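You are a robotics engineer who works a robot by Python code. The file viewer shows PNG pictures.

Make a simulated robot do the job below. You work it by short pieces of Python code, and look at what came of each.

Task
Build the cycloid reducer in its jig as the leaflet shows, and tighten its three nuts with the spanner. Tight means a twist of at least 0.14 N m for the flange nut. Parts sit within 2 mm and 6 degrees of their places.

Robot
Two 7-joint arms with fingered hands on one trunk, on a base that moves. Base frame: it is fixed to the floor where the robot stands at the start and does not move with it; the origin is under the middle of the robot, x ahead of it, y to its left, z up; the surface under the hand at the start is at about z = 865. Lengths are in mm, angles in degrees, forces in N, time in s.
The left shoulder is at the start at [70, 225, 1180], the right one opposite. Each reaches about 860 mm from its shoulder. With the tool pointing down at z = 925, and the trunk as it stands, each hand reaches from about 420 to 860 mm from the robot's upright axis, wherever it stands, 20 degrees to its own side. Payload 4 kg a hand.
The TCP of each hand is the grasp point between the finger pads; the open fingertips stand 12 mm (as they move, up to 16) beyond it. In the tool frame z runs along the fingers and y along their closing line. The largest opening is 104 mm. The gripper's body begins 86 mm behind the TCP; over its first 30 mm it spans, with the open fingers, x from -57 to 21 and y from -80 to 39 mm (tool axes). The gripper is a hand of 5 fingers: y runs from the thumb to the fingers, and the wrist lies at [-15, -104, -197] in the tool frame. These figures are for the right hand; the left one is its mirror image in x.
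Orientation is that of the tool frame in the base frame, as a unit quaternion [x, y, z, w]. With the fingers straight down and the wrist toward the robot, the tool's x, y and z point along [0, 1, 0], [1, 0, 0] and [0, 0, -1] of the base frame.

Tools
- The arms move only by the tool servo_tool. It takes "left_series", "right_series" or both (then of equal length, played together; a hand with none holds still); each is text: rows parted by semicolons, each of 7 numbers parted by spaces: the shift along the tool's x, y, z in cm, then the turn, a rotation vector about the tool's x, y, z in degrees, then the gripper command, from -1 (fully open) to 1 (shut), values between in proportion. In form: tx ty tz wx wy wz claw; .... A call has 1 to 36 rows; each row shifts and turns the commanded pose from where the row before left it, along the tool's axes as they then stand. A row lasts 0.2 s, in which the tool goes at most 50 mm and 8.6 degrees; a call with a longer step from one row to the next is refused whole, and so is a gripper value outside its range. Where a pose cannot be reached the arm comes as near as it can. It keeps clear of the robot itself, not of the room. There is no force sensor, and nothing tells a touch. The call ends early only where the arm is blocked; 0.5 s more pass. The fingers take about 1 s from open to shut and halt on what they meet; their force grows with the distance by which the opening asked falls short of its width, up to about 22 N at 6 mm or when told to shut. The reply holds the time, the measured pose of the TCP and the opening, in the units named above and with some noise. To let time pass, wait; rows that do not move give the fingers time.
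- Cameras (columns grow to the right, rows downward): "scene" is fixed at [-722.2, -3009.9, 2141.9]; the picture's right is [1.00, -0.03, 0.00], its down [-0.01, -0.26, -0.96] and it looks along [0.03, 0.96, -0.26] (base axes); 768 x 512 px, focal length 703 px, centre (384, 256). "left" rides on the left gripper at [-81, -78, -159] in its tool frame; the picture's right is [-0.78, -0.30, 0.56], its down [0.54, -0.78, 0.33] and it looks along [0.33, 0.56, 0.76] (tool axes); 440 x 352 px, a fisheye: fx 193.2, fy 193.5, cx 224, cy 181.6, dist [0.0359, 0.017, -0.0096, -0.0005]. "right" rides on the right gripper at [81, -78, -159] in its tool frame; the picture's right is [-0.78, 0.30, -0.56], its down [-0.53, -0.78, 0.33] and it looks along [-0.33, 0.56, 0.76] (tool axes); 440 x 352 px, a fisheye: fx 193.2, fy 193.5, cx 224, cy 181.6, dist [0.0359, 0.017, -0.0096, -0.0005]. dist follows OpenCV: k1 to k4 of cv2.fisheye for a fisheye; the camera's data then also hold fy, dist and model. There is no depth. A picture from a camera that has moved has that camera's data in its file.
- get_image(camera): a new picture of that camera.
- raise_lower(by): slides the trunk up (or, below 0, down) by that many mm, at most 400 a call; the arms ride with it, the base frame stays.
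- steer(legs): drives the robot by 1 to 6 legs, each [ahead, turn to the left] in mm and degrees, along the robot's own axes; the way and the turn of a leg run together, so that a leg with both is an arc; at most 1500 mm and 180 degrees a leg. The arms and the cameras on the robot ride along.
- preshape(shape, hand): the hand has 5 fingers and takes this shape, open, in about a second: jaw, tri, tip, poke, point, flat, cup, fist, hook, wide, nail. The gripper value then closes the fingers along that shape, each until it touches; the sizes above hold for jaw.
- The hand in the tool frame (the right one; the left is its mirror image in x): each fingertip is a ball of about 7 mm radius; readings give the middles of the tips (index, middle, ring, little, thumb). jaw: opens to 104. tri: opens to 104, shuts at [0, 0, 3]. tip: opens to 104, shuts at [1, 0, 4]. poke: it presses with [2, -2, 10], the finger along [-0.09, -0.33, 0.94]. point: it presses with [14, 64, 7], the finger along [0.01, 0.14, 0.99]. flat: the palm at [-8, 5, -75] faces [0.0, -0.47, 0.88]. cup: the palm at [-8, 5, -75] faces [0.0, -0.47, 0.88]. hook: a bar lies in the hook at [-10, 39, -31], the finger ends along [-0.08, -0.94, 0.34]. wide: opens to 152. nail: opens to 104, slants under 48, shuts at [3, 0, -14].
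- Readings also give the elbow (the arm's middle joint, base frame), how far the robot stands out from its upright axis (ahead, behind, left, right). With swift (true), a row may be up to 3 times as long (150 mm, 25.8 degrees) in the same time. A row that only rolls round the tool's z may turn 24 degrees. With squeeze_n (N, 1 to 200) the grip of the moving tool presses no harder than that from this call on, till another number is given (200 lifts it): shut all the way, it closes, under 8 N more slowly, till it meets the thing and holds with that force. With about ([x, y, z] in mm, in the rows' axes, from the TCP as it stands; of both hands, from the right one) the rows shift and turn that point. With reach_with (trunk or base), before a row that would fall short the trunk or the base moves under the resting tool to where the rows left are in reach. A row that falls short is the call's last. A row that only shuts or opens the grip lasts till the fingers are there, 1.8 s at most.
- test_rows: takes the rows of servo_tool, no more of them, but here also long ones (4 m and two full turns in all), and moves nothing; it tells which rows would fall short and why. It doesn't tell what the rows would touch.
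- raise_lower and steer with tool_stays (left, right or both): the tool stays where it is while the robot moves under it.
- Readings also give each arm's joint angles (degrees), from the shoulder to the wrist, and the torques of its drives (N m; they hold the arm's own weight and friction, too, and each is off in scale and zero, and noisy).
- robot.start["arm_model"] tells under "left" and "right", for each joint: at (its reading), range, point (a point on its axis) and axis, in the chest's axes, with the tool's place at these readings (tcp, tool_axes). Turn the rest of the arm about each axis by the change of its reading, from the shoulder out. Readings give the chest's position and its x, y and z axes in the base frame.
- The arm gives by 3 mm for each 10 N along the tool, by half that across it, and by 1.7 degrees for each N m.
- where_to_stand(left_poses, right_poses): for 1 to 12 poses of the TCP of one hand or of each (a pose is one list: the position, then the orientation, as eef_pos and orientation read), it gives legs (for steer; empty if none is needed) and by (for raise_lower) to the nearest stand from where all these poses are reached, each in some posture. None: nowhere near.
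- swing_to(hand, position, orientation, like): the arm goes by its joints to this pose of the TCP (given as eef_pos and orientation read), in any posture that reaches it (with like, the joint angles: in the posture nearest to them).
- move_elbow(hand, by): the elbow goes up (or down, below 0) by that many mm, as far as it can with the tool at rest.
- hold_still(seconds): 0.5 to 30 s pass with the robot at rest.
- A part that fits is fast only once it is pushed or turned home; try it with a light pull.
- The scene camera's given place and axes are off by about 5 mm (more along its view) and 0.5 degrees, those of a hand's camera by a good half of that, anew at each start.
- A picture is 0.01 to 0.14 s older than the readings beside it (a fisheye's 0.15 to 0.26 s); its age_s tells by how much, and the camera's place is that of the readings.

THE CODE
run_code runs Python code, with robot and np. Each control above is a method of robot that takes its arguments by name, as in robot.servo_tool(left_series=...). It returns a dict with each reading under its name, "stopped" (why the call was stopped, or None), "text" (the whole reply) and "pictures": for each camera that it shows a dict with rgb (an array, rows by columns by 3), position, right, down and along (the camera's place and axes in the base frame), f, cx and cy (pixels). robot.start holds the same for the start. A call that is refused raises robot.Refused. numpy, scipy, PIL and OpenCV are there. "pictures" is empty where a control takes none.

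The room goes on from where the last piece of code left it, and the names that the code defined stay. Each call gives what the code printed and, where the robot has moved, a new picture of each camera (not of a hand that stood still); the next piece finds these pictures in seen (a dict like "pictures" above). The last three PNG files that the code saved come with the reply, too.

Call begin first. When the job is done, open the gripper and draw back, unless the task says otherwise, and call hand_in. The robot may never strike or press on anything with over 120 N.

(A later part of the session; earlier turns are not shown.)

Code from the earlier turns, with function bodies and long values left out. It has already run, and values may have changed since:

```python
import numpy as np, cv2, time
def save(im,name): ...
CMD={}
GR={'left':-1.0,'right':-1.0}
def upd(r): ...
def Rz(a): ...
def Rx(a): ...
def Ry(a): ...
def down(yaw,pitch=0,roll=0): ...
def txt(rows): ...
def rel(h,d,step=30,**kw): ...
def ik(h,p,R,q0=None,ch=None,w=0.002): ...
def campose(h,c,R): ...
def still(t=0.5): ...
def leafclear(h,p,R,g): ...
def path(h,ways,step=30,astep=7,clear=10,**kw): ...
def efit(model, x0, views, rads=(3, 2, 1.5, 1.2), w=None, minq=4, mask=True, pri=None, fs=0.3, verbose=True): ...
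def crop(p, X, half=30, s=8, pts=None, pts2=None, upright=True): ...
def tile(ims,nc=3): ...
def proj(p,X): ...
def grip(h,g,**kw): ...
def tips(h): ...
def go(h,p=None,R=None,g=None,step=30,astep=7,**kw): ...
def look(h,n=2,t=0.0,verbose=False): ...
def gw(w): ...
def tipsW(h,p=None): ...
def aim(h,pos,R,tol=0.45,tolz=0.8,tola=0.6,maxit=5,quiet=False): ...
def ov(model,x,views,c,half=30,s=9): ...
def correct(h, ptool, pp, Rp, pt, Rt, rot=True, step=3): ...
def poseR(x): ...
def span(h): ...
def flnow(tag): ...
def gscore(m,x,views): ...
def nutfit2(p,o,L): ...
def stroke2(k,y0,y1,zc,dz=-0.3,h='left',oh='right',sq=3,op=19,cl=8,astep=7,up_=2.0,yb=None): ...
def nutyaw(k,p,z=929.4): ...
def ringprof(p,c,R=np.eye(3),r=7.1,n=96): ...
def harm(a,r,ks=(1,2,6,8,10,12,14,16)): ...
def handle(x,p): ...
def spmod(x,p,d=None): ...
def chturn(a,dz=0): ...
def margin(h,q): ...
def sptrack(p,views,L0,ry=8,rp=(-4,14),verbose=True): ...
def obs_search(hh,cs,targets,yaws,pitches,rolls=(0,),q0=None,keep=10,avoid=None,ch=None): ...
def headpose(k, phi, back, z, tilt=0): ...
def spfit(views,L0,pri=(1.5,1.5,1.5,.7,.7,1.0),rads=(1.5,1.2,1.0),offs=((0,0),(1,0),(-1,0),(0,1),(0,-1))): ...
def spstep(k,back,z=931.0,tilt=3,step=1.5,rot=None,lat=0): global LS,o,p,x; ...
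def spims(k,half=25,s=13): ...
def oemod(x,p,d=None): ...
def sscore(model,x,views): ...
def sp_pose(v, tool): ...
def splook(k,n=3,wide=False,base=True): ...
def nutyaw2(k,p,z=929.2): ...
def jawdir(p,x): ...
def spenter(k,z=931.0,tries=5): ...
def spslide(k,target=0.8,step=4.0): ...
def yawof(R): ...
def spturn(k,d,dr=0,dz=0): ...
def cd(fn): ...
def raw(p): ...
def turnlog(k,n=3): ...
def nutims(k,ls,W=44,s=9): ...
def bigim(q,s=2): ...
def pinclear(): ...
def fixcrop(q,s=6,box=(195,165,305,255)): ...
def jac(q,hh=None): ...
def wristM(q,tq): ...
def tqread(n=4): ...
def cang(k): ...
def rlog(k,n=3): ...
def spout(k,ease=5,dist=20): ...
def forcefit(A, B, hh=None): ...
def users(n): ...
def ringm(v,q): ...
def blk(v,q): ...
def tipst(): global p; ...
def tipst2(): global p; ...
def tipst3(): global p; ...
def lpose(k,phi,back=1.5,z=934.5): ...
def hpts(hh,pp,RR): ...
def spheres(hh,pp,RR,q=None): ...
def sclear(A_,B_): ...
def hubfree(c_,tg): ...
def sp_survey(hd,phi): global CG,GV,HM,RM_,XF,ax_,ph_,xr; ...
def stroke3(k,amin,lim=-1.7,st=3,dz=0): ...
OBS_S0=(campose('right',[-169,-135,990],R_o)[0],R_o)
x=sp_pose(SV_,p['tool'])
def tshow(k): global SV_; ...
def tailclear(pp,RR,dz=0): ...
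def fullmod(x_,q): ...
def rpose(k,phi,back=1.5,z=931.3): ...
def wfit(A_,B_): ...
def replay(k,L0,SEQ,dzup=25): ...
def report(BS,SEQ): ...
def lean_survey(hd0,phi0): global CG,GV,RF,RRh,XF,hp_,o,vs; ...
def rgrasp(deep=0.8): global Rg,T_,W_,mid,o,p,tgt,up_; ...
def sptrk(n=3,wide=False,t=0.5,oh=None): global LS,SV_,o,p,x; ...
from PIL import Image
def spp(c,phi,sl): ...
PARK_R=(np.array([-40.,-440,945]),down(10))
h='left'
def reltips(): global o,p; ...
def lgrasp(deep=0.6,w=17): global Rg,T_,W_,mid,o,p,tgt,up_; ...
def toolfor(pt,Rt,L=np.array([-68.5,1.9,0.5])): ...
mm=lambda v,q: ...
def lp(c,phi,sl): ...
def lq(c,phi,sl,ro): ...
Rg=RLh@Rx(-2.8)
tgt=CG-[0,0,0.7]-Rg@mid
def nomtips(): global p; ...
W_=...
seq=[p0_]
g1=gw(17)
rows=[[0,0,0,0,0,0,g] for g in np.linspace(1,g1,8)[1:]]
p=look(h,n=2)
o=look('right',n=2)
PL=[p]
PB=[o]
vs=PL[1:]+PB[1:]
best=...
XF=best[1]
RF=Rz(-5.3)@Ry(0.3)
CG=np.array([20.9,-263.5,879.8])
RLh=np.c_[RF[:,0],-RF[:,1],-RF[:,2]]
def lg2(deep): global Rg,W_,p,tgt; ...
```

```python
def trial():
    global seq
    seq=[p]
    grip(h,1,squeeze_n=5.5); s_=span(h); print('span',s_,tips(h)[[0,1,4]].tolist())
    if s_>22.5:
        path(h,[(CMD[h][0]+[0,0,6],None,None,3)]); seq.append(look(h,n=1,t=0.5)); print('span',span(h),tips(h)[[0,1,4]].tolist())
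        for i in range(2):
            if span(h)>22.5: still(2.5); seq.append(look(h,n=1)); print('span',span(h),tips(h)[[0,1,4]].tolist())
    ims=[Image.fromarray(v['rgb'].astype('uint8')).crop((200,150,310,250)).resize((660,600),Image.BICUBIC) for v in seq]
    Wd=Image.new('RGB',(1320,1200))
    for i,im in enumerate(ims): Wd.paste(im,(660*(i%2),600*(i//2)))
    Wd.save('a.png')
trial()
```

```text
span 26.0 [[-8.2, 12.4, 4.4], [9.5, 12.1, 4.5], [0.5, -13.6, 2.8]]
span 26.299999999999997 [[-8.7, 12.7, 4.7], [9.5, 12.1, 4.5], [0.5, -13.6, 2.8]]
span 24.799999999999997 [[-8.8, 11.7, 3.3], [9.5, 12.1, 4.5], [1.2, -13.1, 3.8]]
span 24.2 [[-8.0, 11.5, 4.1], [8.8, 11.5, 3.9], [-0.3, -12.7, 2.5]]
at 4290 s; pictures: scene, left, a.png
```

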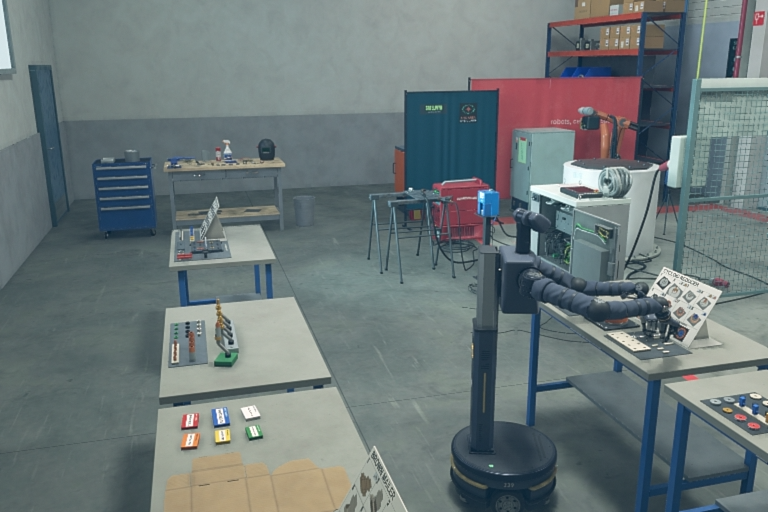

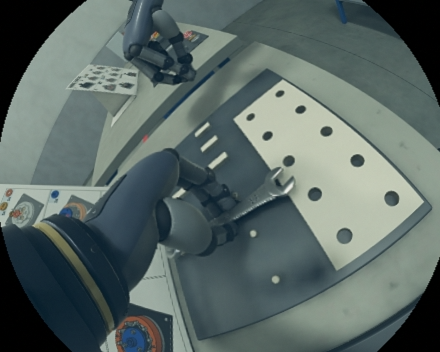

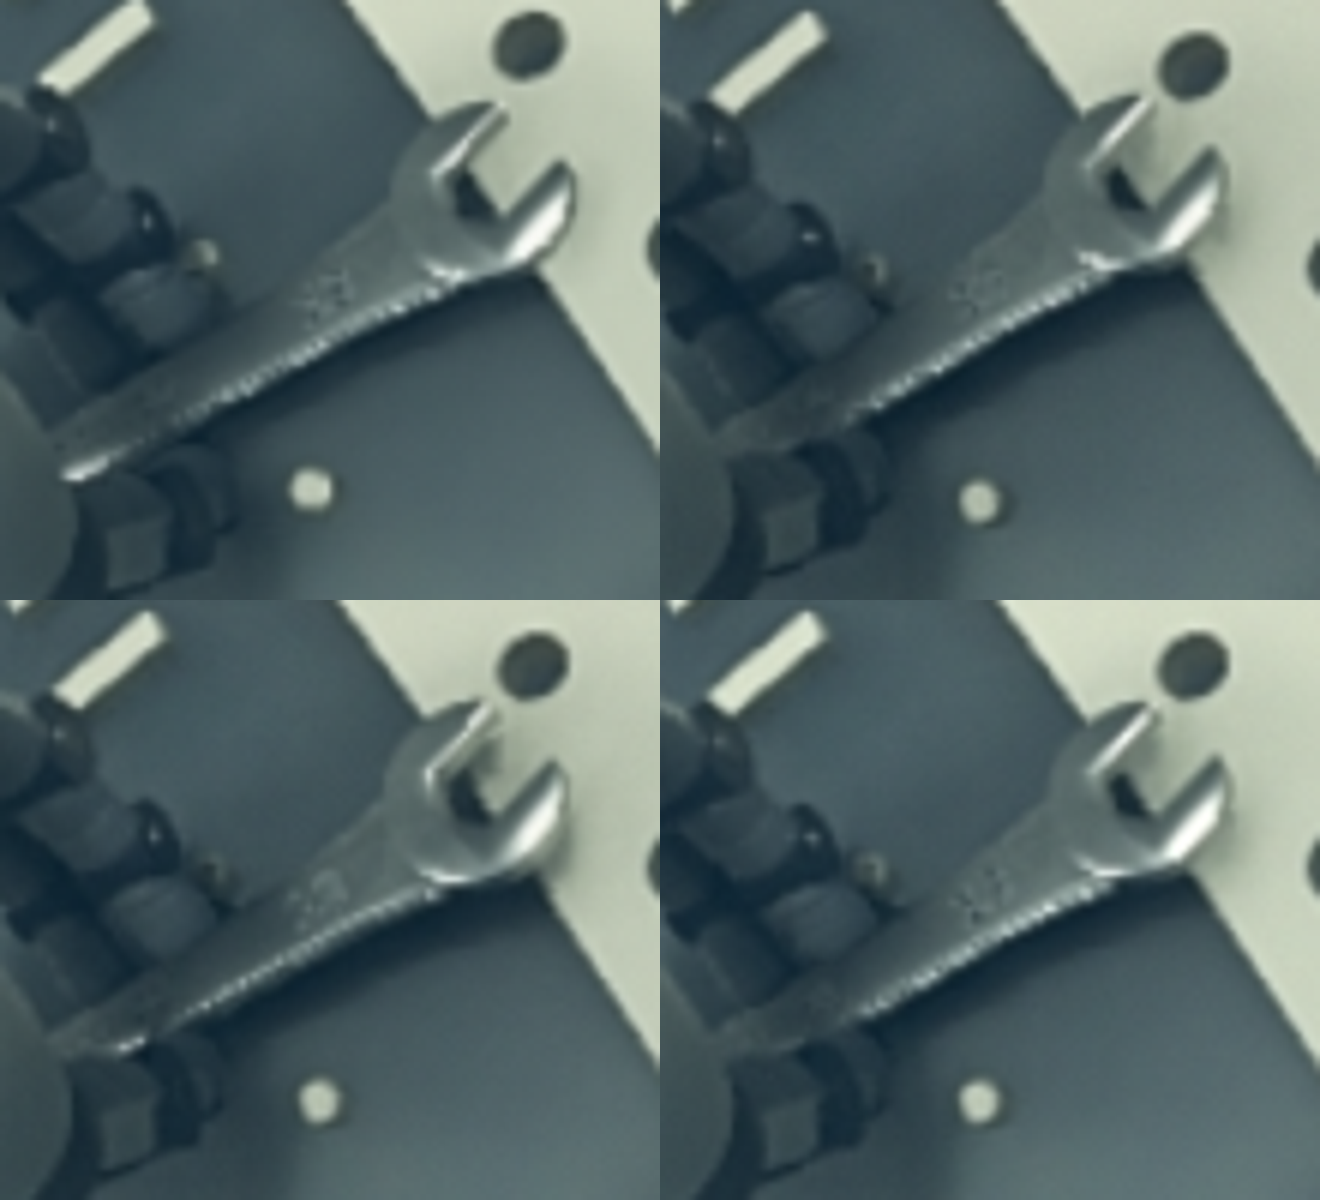

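```python
PHI=0.5; XFIX=-68.0
Lh=np.array([-68.0,1.5,1.0])
pt_,Rt_=headpose(0,PHI,17,931.3+14,6); RR_=Rt_@np.diag([1.,-1,-1])@Rx(-2.5); a_=(pt_-RR_@Lh,RR_)
ways=[(CMD[h][0]+[0,0,12],None,None,6),(CMD[h][0]+[3,20,60],None,None,12),(np.array([45,-130,962.]),None,None,14),(a_[0]+[0,0,8],a_[1],None,12),(a_[0],a_[1],None,4)]
print([round(tailclear(w[0],w[1] if w[1] is not None else CMD[h][1])) for w in ways])
path(h,ways,astep=3); print('span',span(h),tips(h)[[0,1,4]].tolist())
path('right',[(OBS_S0[0]+[0,-40,40],OBS_S0[1]),OBS_S0],step=35,astep=8)
SV_=np.array([-68.0,1.5,1.0,0,0]); splook(0,wide=True); print(tips(h)[[0,1,4]].tolist())
save(tile(ov(oemod,x,[p,o],x[:3]+[8,0,0],30,10),2),'a.png')
```

```text
[32, 54, 42, 17, 13]
span 24.2 [[-8.0, 11.5, 4.1], [8.8, 11.5, 3.9], [-0.3, -12.7, 2.5]]
back 19.5 lat -2.33 z 946.8 tilt [-0.3 -5. ] phi 359.8 v [-67.6   0.8  -0.9  -0.3  -0. ] s 10.5 span 25.3
[[-8.6, 12.6, 3.6], [8.4, 11.9, 4.6], [-0.3, -12.7, 2.5]]
at 4301 s; pictures: scene, right, left, a.png
```

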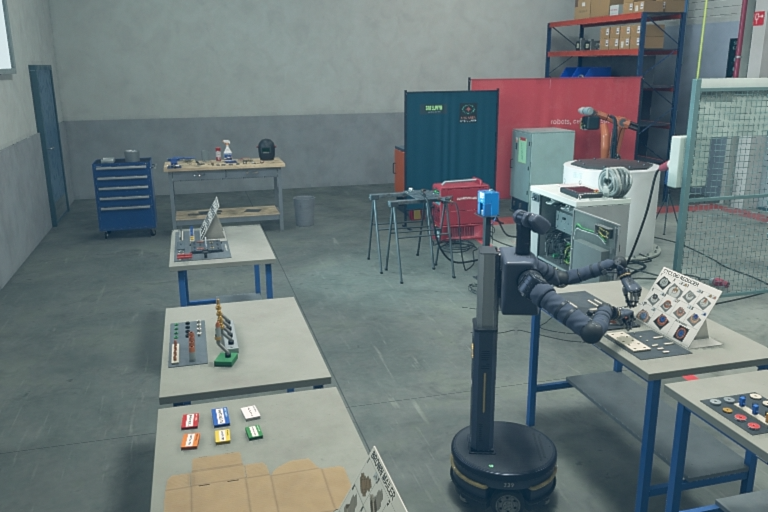

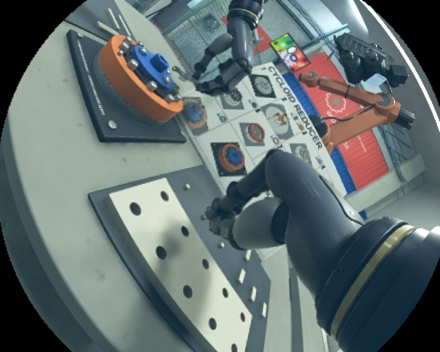

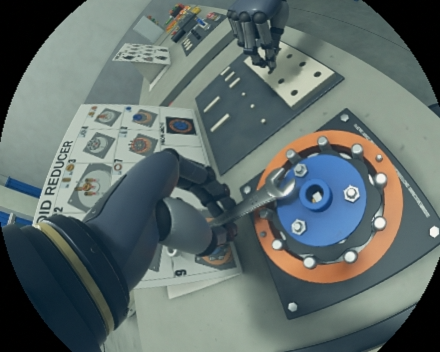

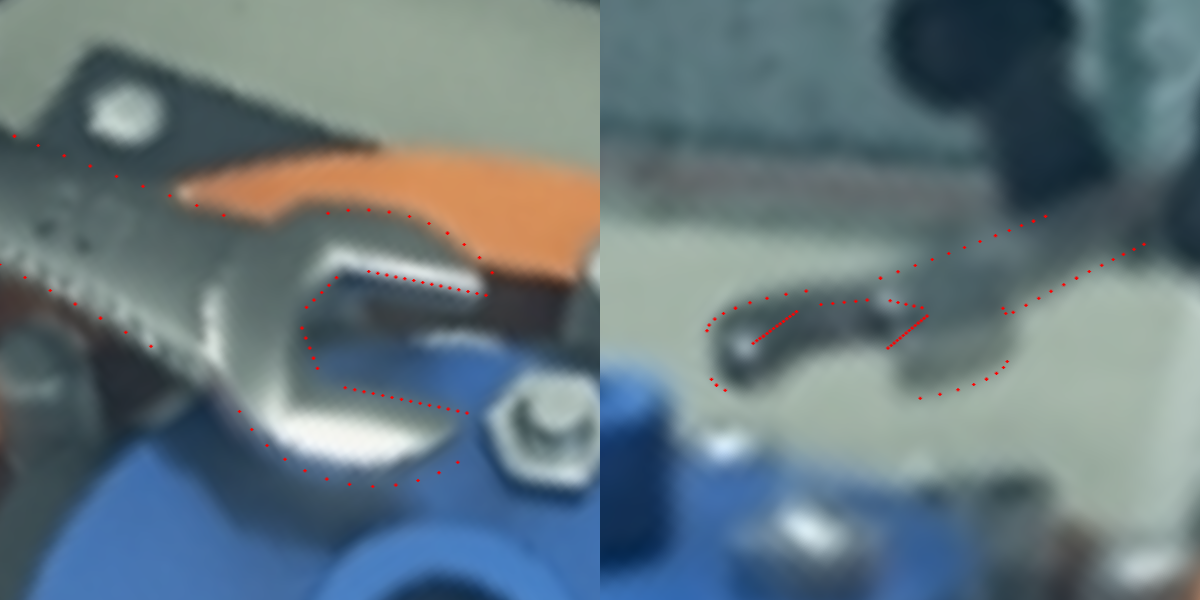

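```python
XFIX=-67.6
pt_,Rt_=headpose(0,PHI,16.8,935,6)
correct(h,p['tool'],x[:3],poseR(x),pt_,Rt_,rot=True,step=2.5); b,l=splook(0); print('tail',round(tailclear(*p['tool']),1))
for i in range(3):
    b,l=spstep(0,16.3,z=931.3,tilt=6,rot=False)
    if abs(l)<0.4 and abs(x[2]-931.3)<0.8: break
print('tail',round(tailclear(*p['tool']),1))
save(tile(spims(0),2),'a.png')
```

```text
back 15.4 lat 1.32 z 935.8 tilt [-1.1 -5.8] phi 0.9 v [-67.4   1.4  -1.2  -1.2  -0.1] s 10.6 span 25.3
tail 10.1
back 15.5 lat -1.13 z 931.9 tilt [-0.6 -5.5] phi 0.2 v [-67.7   0.3  -1.7  -0.6   0.1] s 6.8 span 9.2
back 15.7 lat -1.19 z 932.4 tilt [-0.5 -4.4] phi 359.5 v [-67.6  -0.3  -2.9  -0.4   0. ] s 6.6 span 8.4
back 16.4 lat -0.95 z 932.3 tilt [-0.4 -4.1] phi 359.7 v [-67.6  -0.5  -3.2  -0.4   0.3] s 6.9 span 8.4
tail 6.4
at 4317 s; pictures: scene, left, a.png
```

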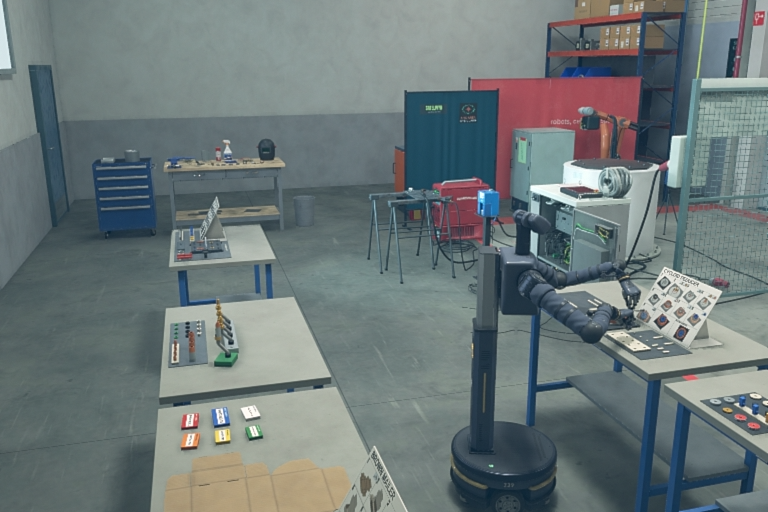

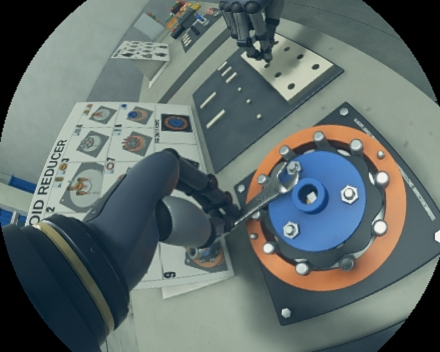

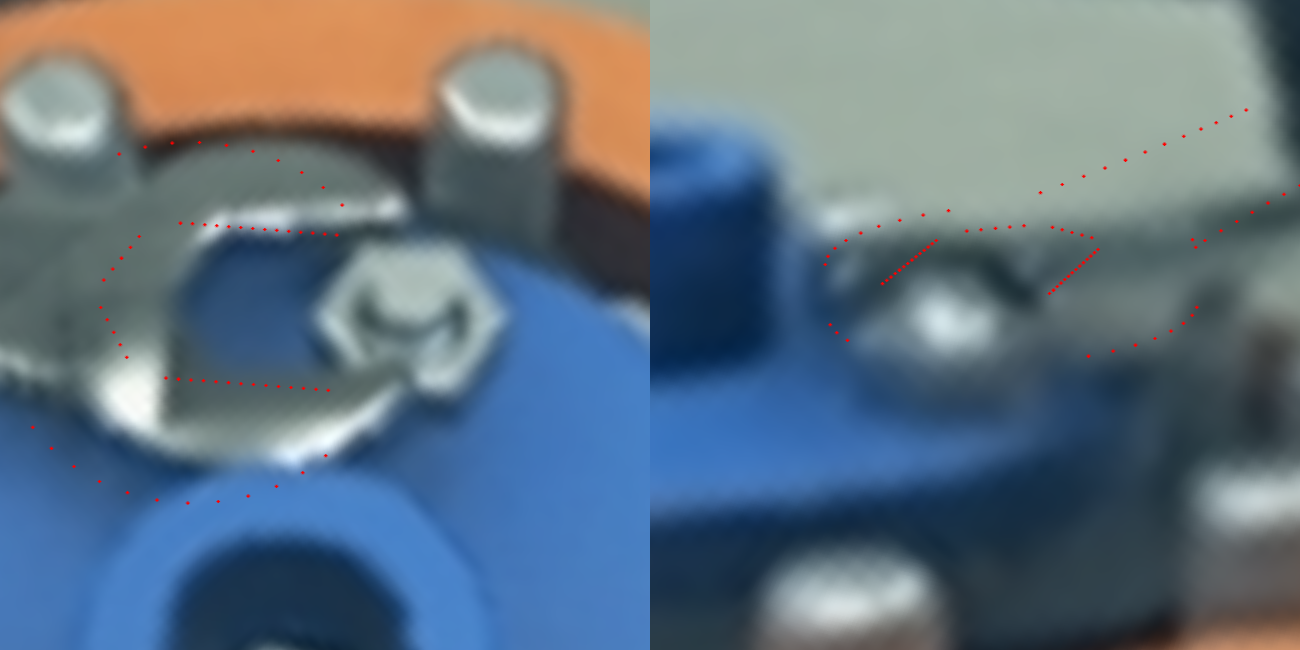

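```python
print(np.round(p['tool'][0],1),np.round(tipsW(h,p)[[0,1,4]],1).tolist())
save(tile([crop(v,np.array([80,-35,920.]),110,3.6) for v in (p,o)],2),'a.png')
```

```text
[ 78.9 -34.3 937.3] [[70.2, -38.7, 932.3], [88.9, -37.0, 934.6], [78.7, -30.0, 935.4]]
at 4317 s; pictures: a.png
```

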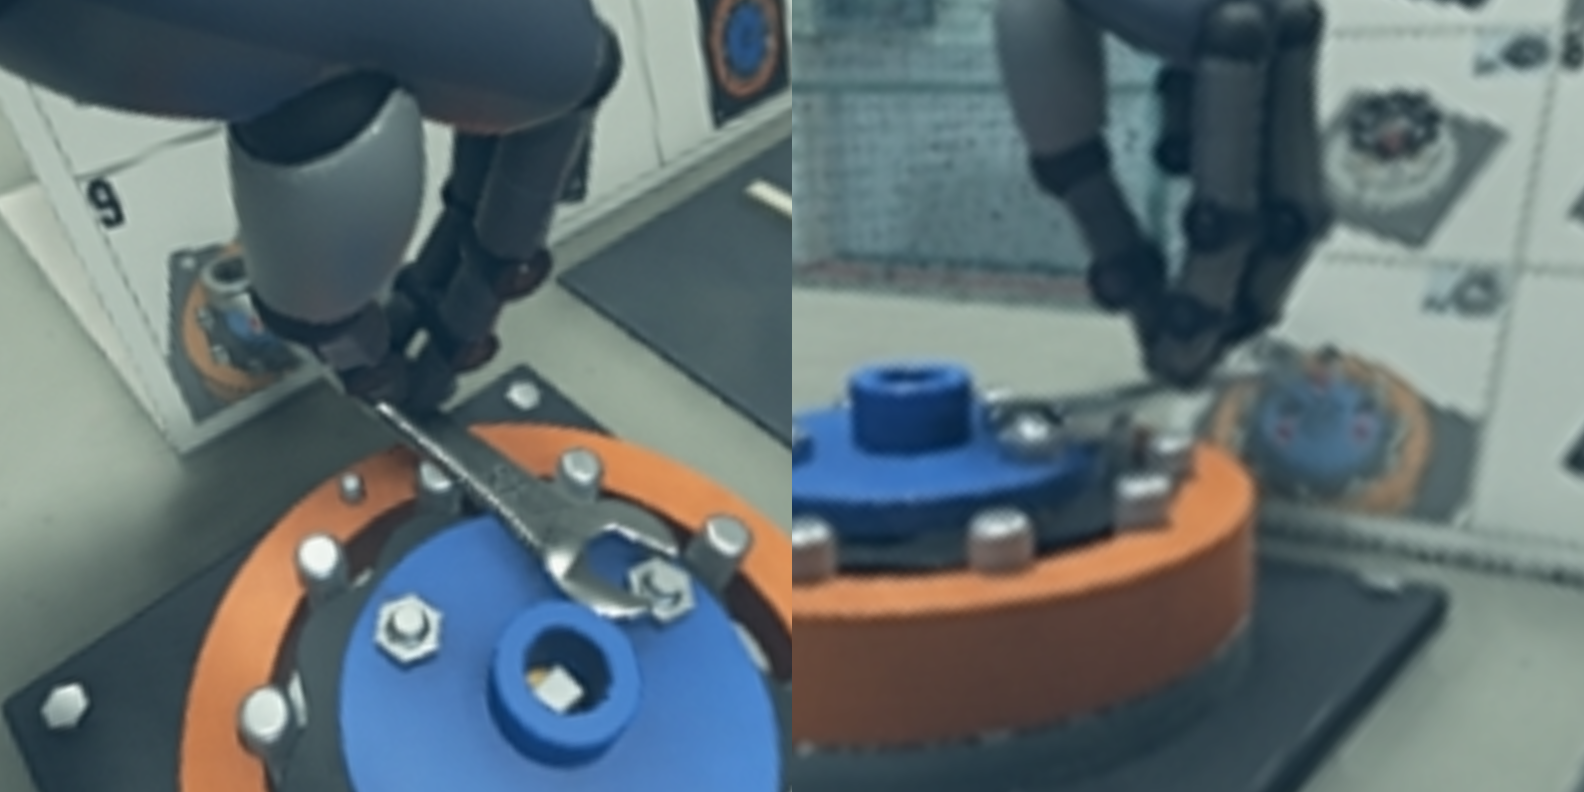

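```python
out=[]
for dx in (-2,0,2):
 for dy in (-3,-1,1):
  for z_ in (929,931):
   for sl in (1,3,5):
    for ph in (1,3,5,7,9):
        xx=np.array([6.5+dx,-38+dy,z_,0,sl,ph]); out.append((sscore(fullmod,xx,[p,o]),xx))
out.sort(key=lambda t:-t[0]); best=None
for t_ in out[:8]:
    xx=efit(fullmod,t_[1],[p,o],rads=(2.0,1.5,1.0),mask=False,pri=(3,3,2,3,3,3),minq=3,verbose=False); s_=sscore(fullmod,xx,[p,o]); print(np.round(xx,1),round(s_,1))
    if best is None or s_>best[0]: best=(s_,xx)
XF=best[1]; RF=poseR(XF); CG=XF[:3]+RF@[68.5,1.9,-3]; print('CG',np.round(CG,1),'ring',np.round(XF[:3]+RF@[150,1.9,-3],1))
save(tile(ov(fullmod,XF,[p,o],XF[:3]+RF@[12,0,0],32,10)+ov(fullmod,XF,[p,o],XF[:3]+RF@[130,0,0],40,8),2),'a.png')
```

```text
[  6.1 -37.1 932.7   1.6   5.5   4.7] 8.9
[  7.7 -36.4 932.3   1.8   4.7   2.5] 8.7
[  7.1 -36.9 932.7   0.9   4.7   5.3] 8.2
[  7.7 -36.5 932.7   0.7   3.1   5. ] 8.1
[  6.1 -36.9 932.5   2.3   5.3   2.9] 8.7
[  6.  -36.7 932.7   0.9   3.4   4.4] 8.4
[  6.3 -36.7 932.5   1.8   5.    3.6] 9.1
[  6.2 -37.2 932.6   1.9   4.4   0.8] 8.7
CG [ 74.1 -30.4 923.7] ring [155.1 -25.2 916.8]
at 4317 s; pictures: a.png
```

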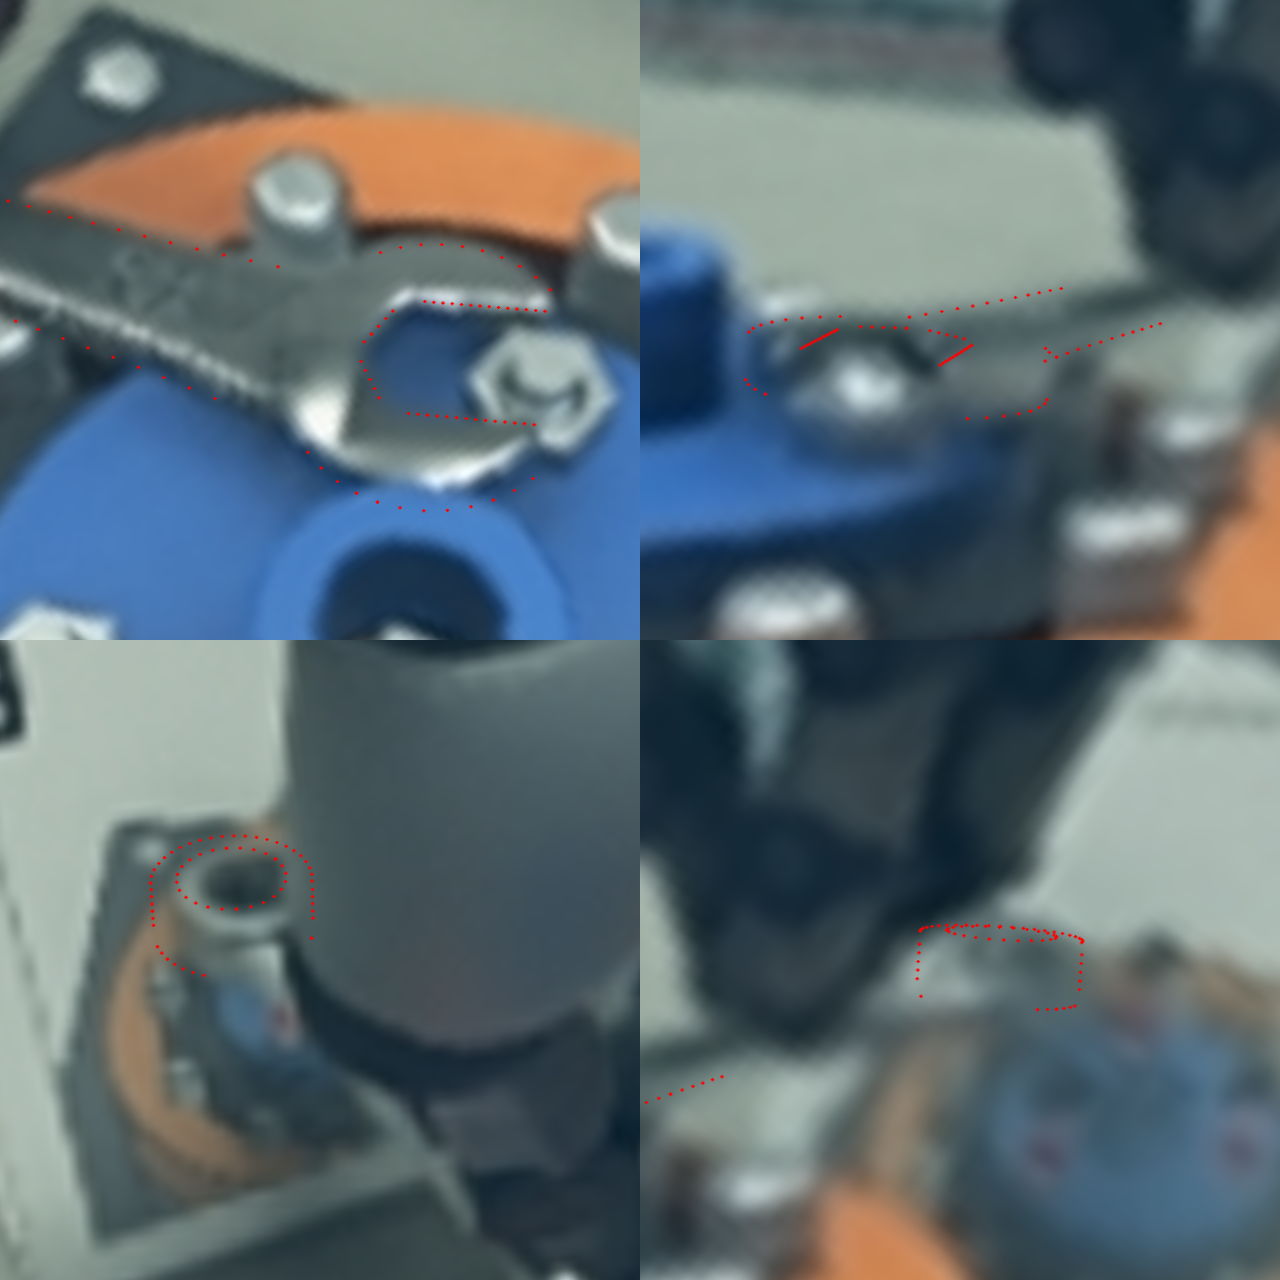

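```python
GV=[]
path('left',[(CMD['left'][0]+[0,0,35],None,None,8)])
for cpos,yw in (([-15,30,1130],-80),([10,-10,1130],-30),([40,-20,1135],-15)):
    pp_,RR_=campose('left',cpos,down(yw)); print(np.round(pp_),round(leafclear('left',pp_,RR_,1)),round(sclear(spheres('left',pp_,RR_),spheres('right',*CMD['right']))))
    if leafclear('left',pp_,RR_,1)>15:
        path('left',[(pp_,RR_)],step=20); GV.append(look('left',n=3,t=0.5))
o=look('right',n=3); vs=GV+[o]; best=None
for dz in (-1.5,0):
  for dph in (-1.5,0,1.5):
    xx=efit(fullmod,np.array([6.3,-36.7,932.3+dz,0,5,3.6+dph]),vs,rads=(2,1.5,1.0),mask=False,pri=(3,3,2,2,2,2),minq=3,verbose=False); s_=sscore(fullmod,xx,vs); print(np.round(xx,1),round(s_,1))
    if best is None or s_>best[0]: best=(s_,xx)
XF=best[1]; RF=poseR(XF); CG=XF[:3]+RF@[68.5,1.9,-3]; print('CG',np.round(CG,1),'ring',np.round(XF[:3]+RF@[150,1.9,-3],1))
save(tile(ov(fullmod,XF,vs,XF[:3]+RF@[15,0,0],35,6)+ov(fullmod,XF,vs,XF[:3]+RF@[70,0,0],35,6)+ov(fullmod,XF,vs,XF[:3]+RF@[135,0,0],35,6),len(vs)),'a.png')
```

```text
[ 78. -33. 971.] 48 145
[118.  21. 971.] 51 181
[136.  38. 976.] 41 188
loc 399 pts 47 edges 164 med 0.37 in 0.55 d [-3.98  0.75  0.83  0.15 -0.02  0.05] sd [0.22 0.17 0.16]
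[  5.9 -37.2 932.5   2.    4.9   2.2] 16.3
[  5.3 -37.3 932.6   2.2   4.8   3.3] 14.7
[  5.8 -37.  932.6   2.6   6.    5.1] 13.4
[  5.7 -37.2 932.6   2.1   4.7   2.2] 16.3
[  5.4 -37.3 932.6   2.3   4.7   3.3] 14.9
[  5.7 -37.  932.7   2.2   4.3   5.8] 14.2
CG [ 73.8 -32.5 923.9] ring [154.9 -29.2 917.1]
at 4329 s; pictures: scene, left, a.png
```

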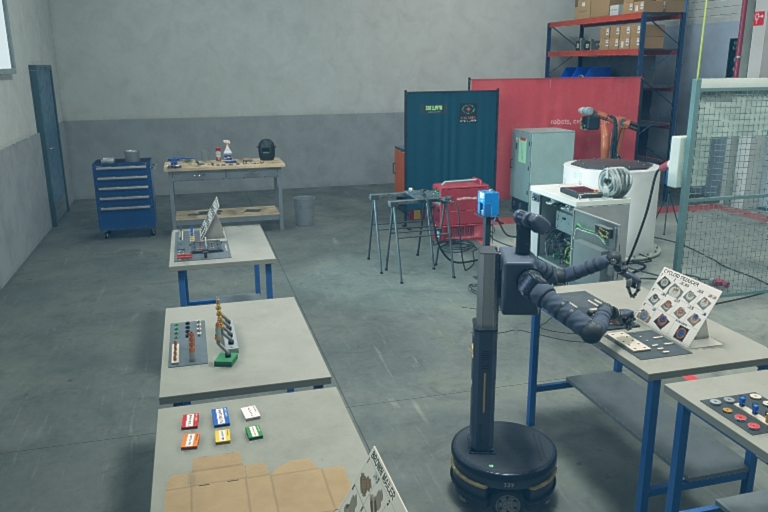

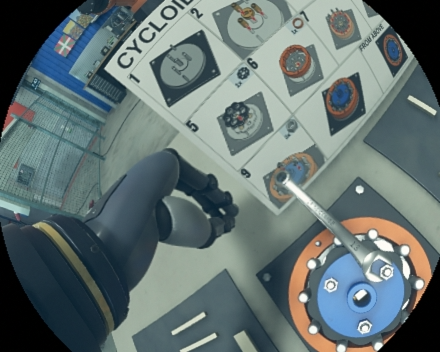

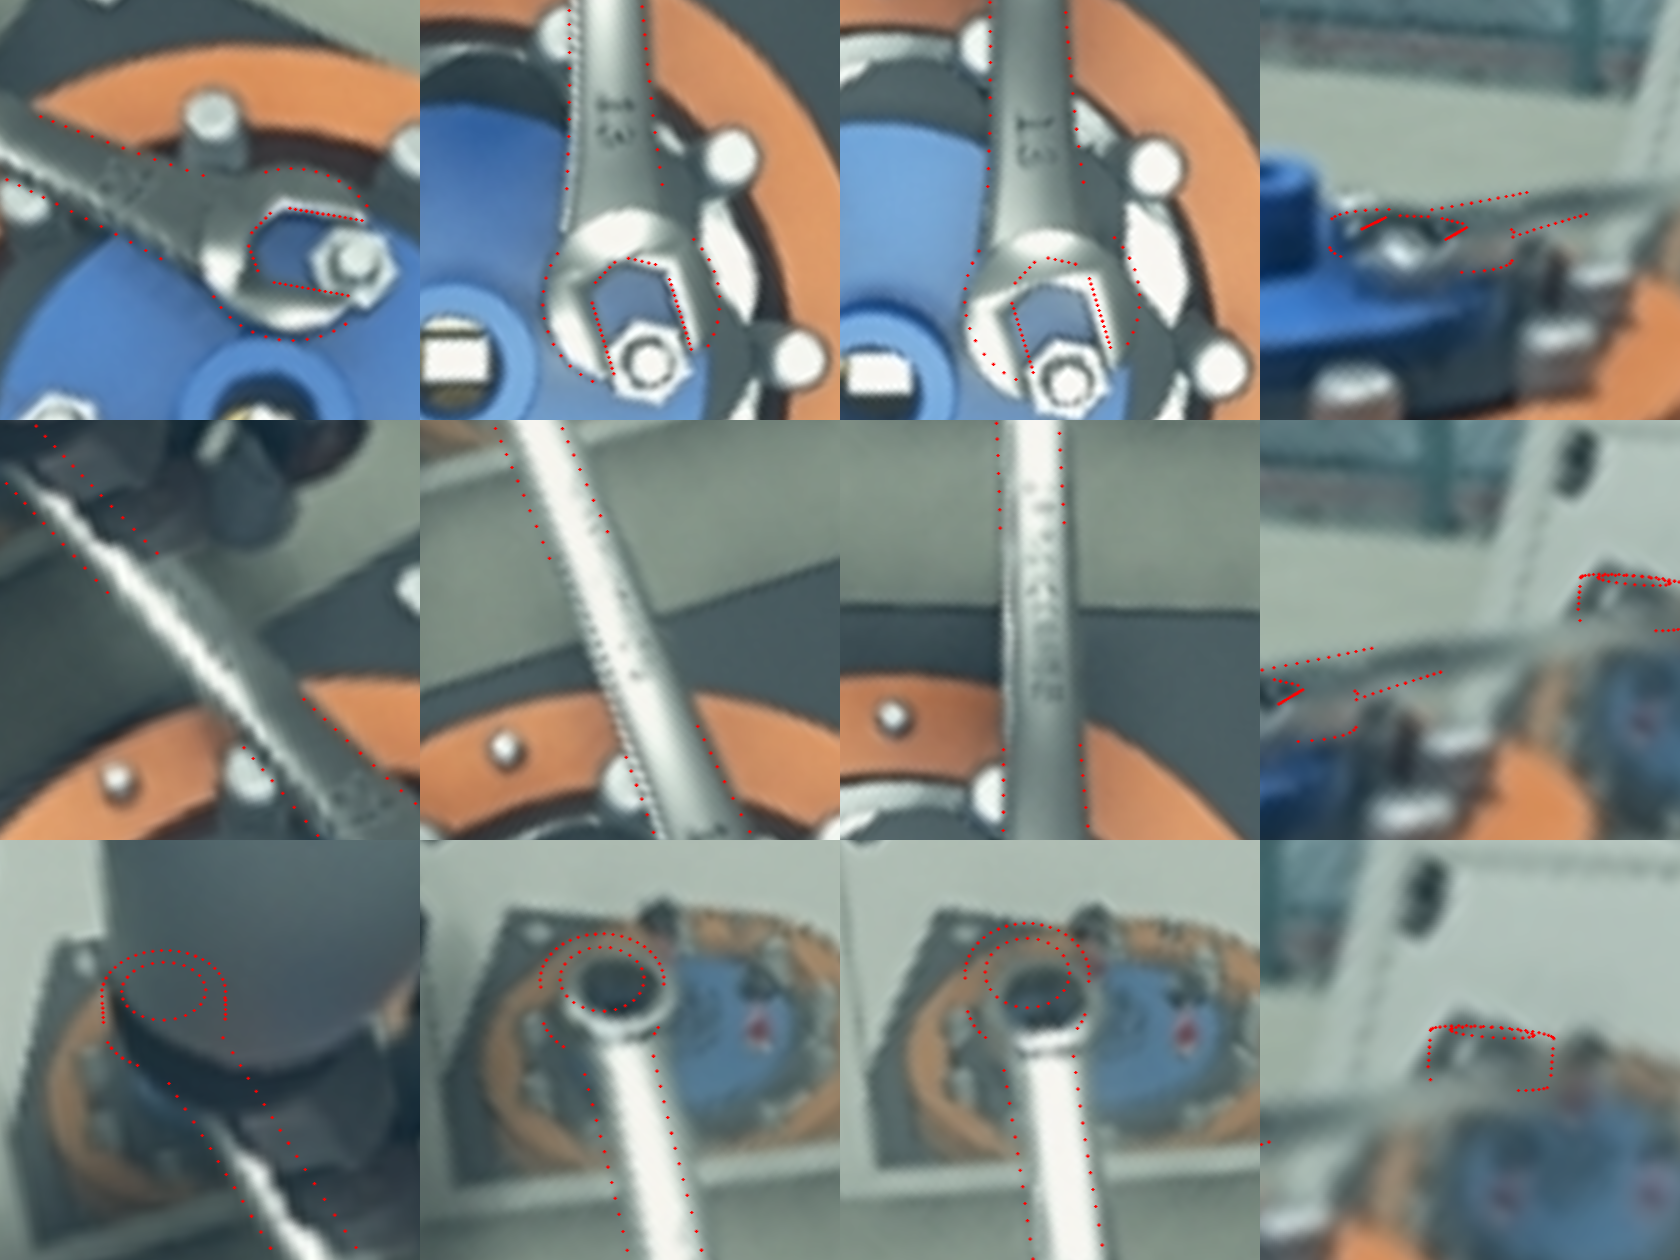

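```python
wl=(np.array([100,110,915.]),down(-45)); wr=(np.array([95,-175,900.]),down(45))
print(ik('left',*wl)[1],ik('right',*wr)[1],round(leafclear('right',*wr,1)),round(sclear(spheres('left',*wl),spheres('right',*wr))))
path('left',[(np.array([100,110,975.]),down(-45)),wl],step=20)
path('right',[(np.array([20,-215,930.]),down(30)),wr],step=20)
vl=look('left',n=4,t=0.5); vr=look('right',n=4)
vs=GV[:2]+[o,vl,vr]; best=None
for dz in (-1.5,0):
  for dph in (-1,0,1):
    xx=efit(fullmod,np.array([6.0,-37,932.3+dz,0,5,1.2+dph]),vs,rads=(2,1.5,1.0),mask=False,pri=(3,3,2,2,2,2),minq=3,verbose=False); s_=sscore(fullmod,xx,vs); print(np.round(xx,1),round(s_,1))
    if best is None or s_>best[0]: best=(s_,xx)
XF=best[1]; RF=poseR(XF); CG=XF[:3]+RF@[68.5,1.9,-3]; print('CG',np.round(CG,1),'ring',np.round(XF[:3]+RF@[150,1.9,-3],1))
v2=[vl,vr]
save(tile(ov(fullmod,XF,v2,XF[:3]+RF@[15,0,0],32,8)+ov(fullmod,XF,v2,XF[:3]+RF@[70,0,0],32,8)+ov(fullmod,XF,v2,XF[:3]+RF@[135,0,0],32,8),2),'a.png')
```

```text
0.0 0.0 3 216
Traceback (most recent call last):
  File "code333", line 4, in <module>
    path('right',[(np.array([20,-215,930.]),down(30)),wr],step=20)
    ~~~~^^^^^^^^^^^^^^^^^^^^^^^^^^^^^^^^^^^^^^^^^^^^^^^^^^^^^^^^^^
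  File "code17", line 13, in path
    if c<clear: raise RuntimeError('leaflet clearance %.0f at %s'%(c,pp))
                ^^^^^^^^^^^^^^^^^^^^^^^^^^^^^^^^^^^^^^^^^^^^^^^^^^^^^^^^^
RuntimeError: leaflet clearance 3 at [  95. -175.  900.]
at 4334 s; pictures: scene, left
```

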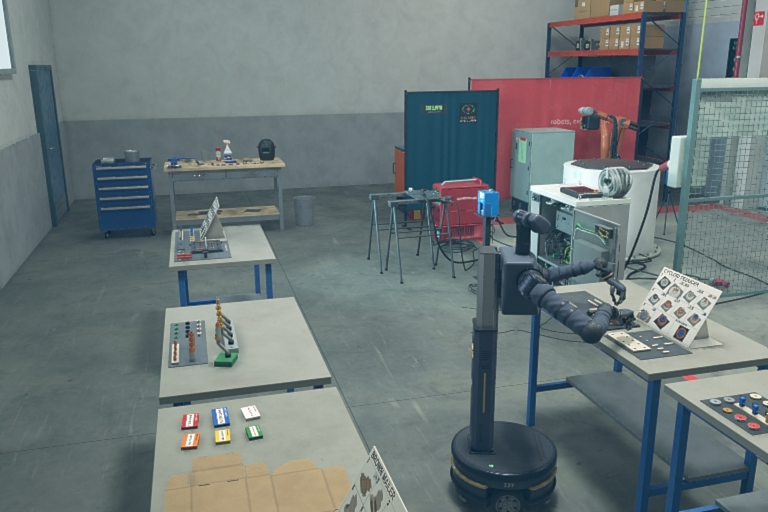

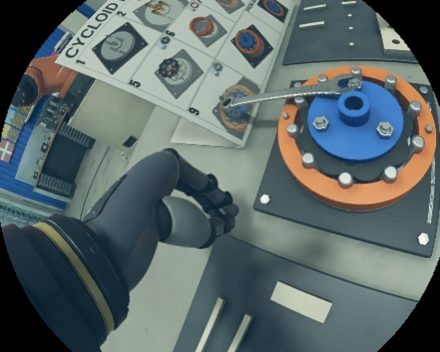

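```python
wr=(np.array([75,-175,903.]),down(45))
path('right',[(np.array([20,-215,930.]),down(30)),wr],step=20)
vl=look('left',n=4,t=0.5); vr=look('right',n=4)
vs=GV[:2]+[o,vl,vr]; best=None
for dz in (-1.5,0):
  for dph in (-1,0,1):
    xx=efit(fullmod,np.array([6.0,-37,932.3+dz,0,5,1.2+dph]),vs,rads=(2,1.5,1.0),mask=False,pri=(3,3,2,2,2,2),minq=3,verbose=False); s_=sscore(fullmod,xx,vs); print(np.round(xx,1),round(s_,1))
    if best is None or s_>best[0]: best=(s_,xx)
XF=best[1]; RF=poseR(XF); CG=XF[:3]+RF@[68.5,1.9,-3]; print('CG',np.round(CG,1),'ring',np.round(XF[:3]+RF@[150,1.9,-3],1))
v2=[vl,vr]
hl=np.array([XF[:3]+RF@[s_,1.9+sg*5.8,-3+dz] for s_ in range(45,105,4) for sg in (1,-1) for dz in (-1.8,1.8)])
save(tile(ov(fullmod,XF,v2,XF[:3]+RF@[15,0,0],32,8)+[crop(v,CG,32,8,pts=hl) for v in v2]+ov(fullmod,XF,v2,XF[:3]+RF@[135,0,0],32,8),2),'a.png')
```

```text
loc 402 pts 41 edges 309 med 0.26 in 0.80 d [-1.11  1.48 -0.15  0.07 -0.05 -0.08] sd [0.11 0.13 0.17]
[  5.3 -37.4 932.9   3.5   6.1   0.8] 22.1
[  5.2 -37.4 932.9   3.5   6.    1. ] 22.3
[  5.2 -37.3 932.8   2.5   5.    2.2] 22.3
[  5.2 -37.3 932.9   3.7   4.6   0.5] 21.8
[  5.2 -37.3 932.9   2.8   5.    2. ] 22.3
[  5.1 -37.3 932.8   2.6   4.8   2.2] 22.3
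CG [ 73.1 -32.7 924.1] ring [154.2 -29.7 917. ]
at 4340 s; pictures: scene, right, a.png
```

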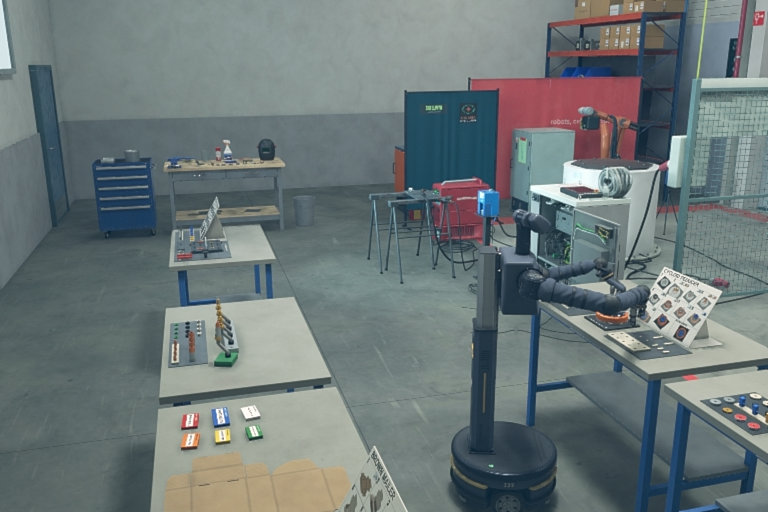

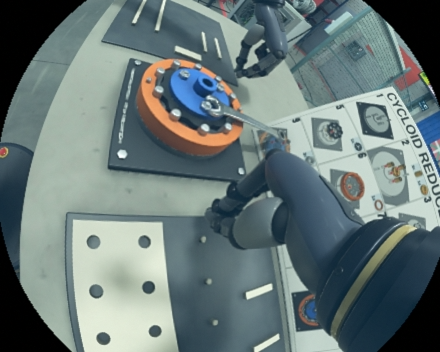

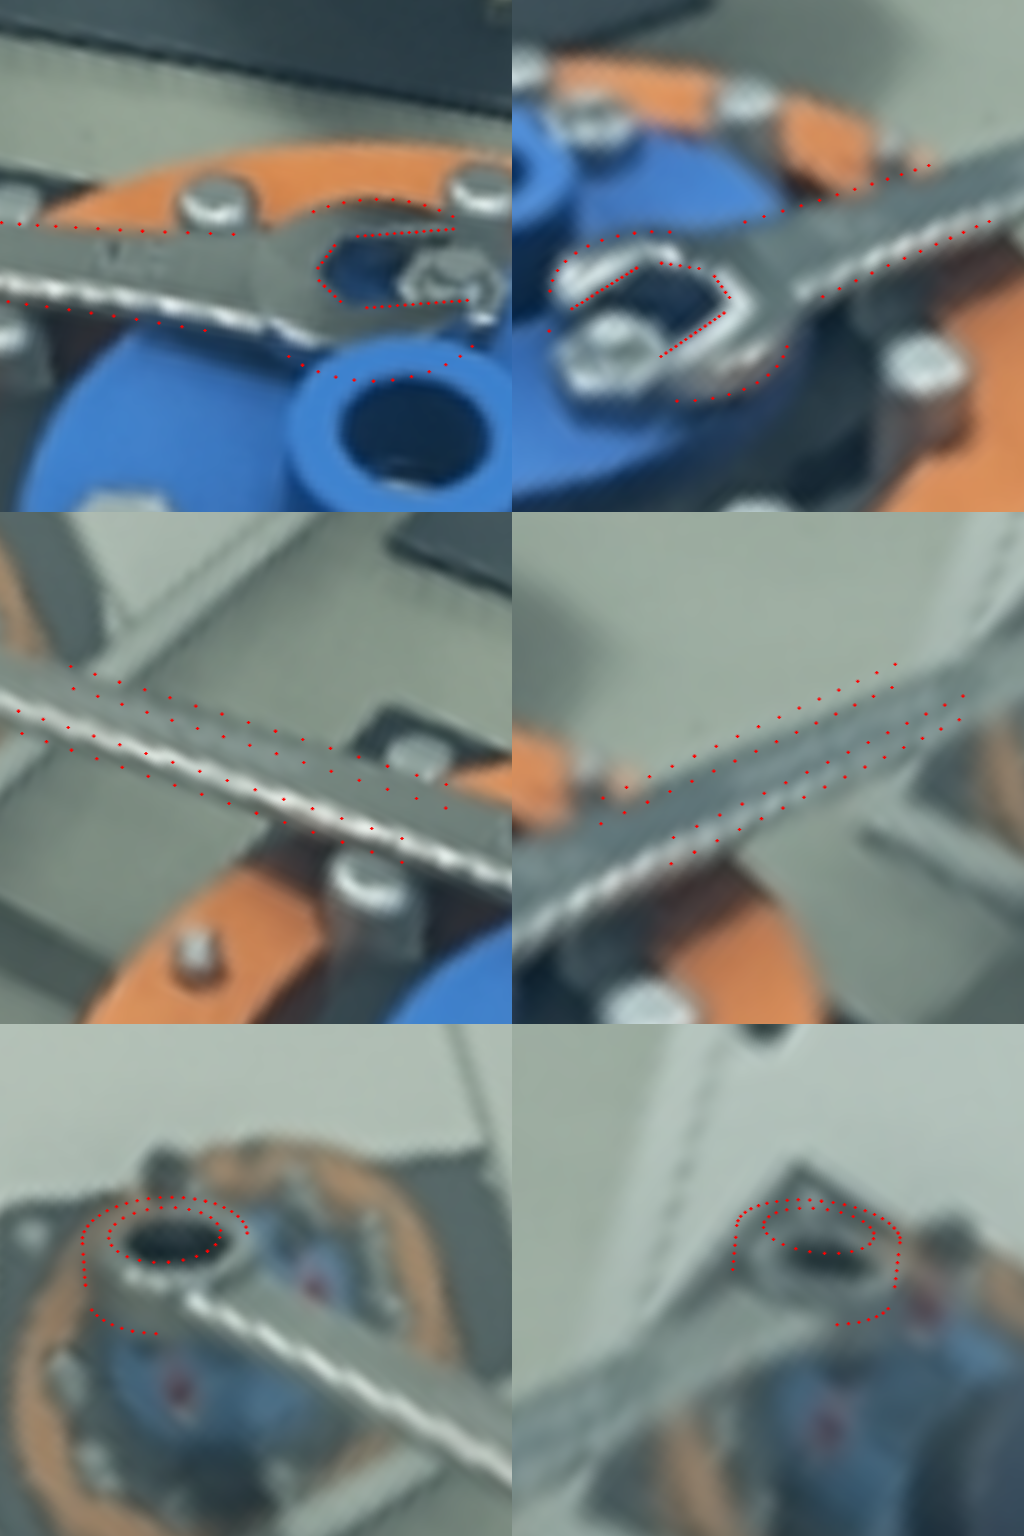

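```python
from scipy.ndimage import map_coordinates
def strip(v,X0,R_,ss=np.arange(-20,170,0.2),vv=np.arange(-14,14.01,0.1)):
    C=X0+np.outer(ss,R_[:,0])+R_@[0,1.9,-3]; d=C-np.array(v['position']); n=np.cross(d,R_[:,0]); n/=np.linalg.norm(n,axis=1)[:,None]
    if n[len(n)//2]@R_[:,1]<0: n=-n
    P=C[None]+vv[:,None,None]*n[None]; u=proj(v,P.reshape(-1,3))
    im=np.stack([map_coordinates(v['f32'][...,c] if v['f32'].ndim==3 else v['rgb'][...,c].astype(float),[u[:,1],u[:,0]],order=3) for c in range(3)],-1).reshape(len(vv),len(ss),3)
    return im,n[len(n)//2]@R_
X0=np.array([5.2,-37.35,932.85]); R0=Rz(1.5)@Ry(5.6)
rows_=[];
for v in (vl,vr,GV[1],o):
    im,n_=strip(v,X0,R0); print(np.round(n_,2),im.max())
    im=np.clip((im-40)*1.5,0,255) if im.max()>2 else np.clip((im*255-40)*1.5,0,255)
    im=im[::-1].copy()
    for k_ in (140,140-60,140+60): im[k_,::10]=[255,0,0]
    rows_.append(np.repeat(im,2,axis=1))
Image.fromarray(np.vstack(rows_).astype('uint8')).save('a.png')
```

```text
[-0.    0.71 -0.71] 238.52446
[-0.    0.63  0.78] 225.99818
[ 0.    0.99 -0.12] 256.99094
[-0.    0.28  0.96] 240.64972
at 4340 s; pictures: a.png
```

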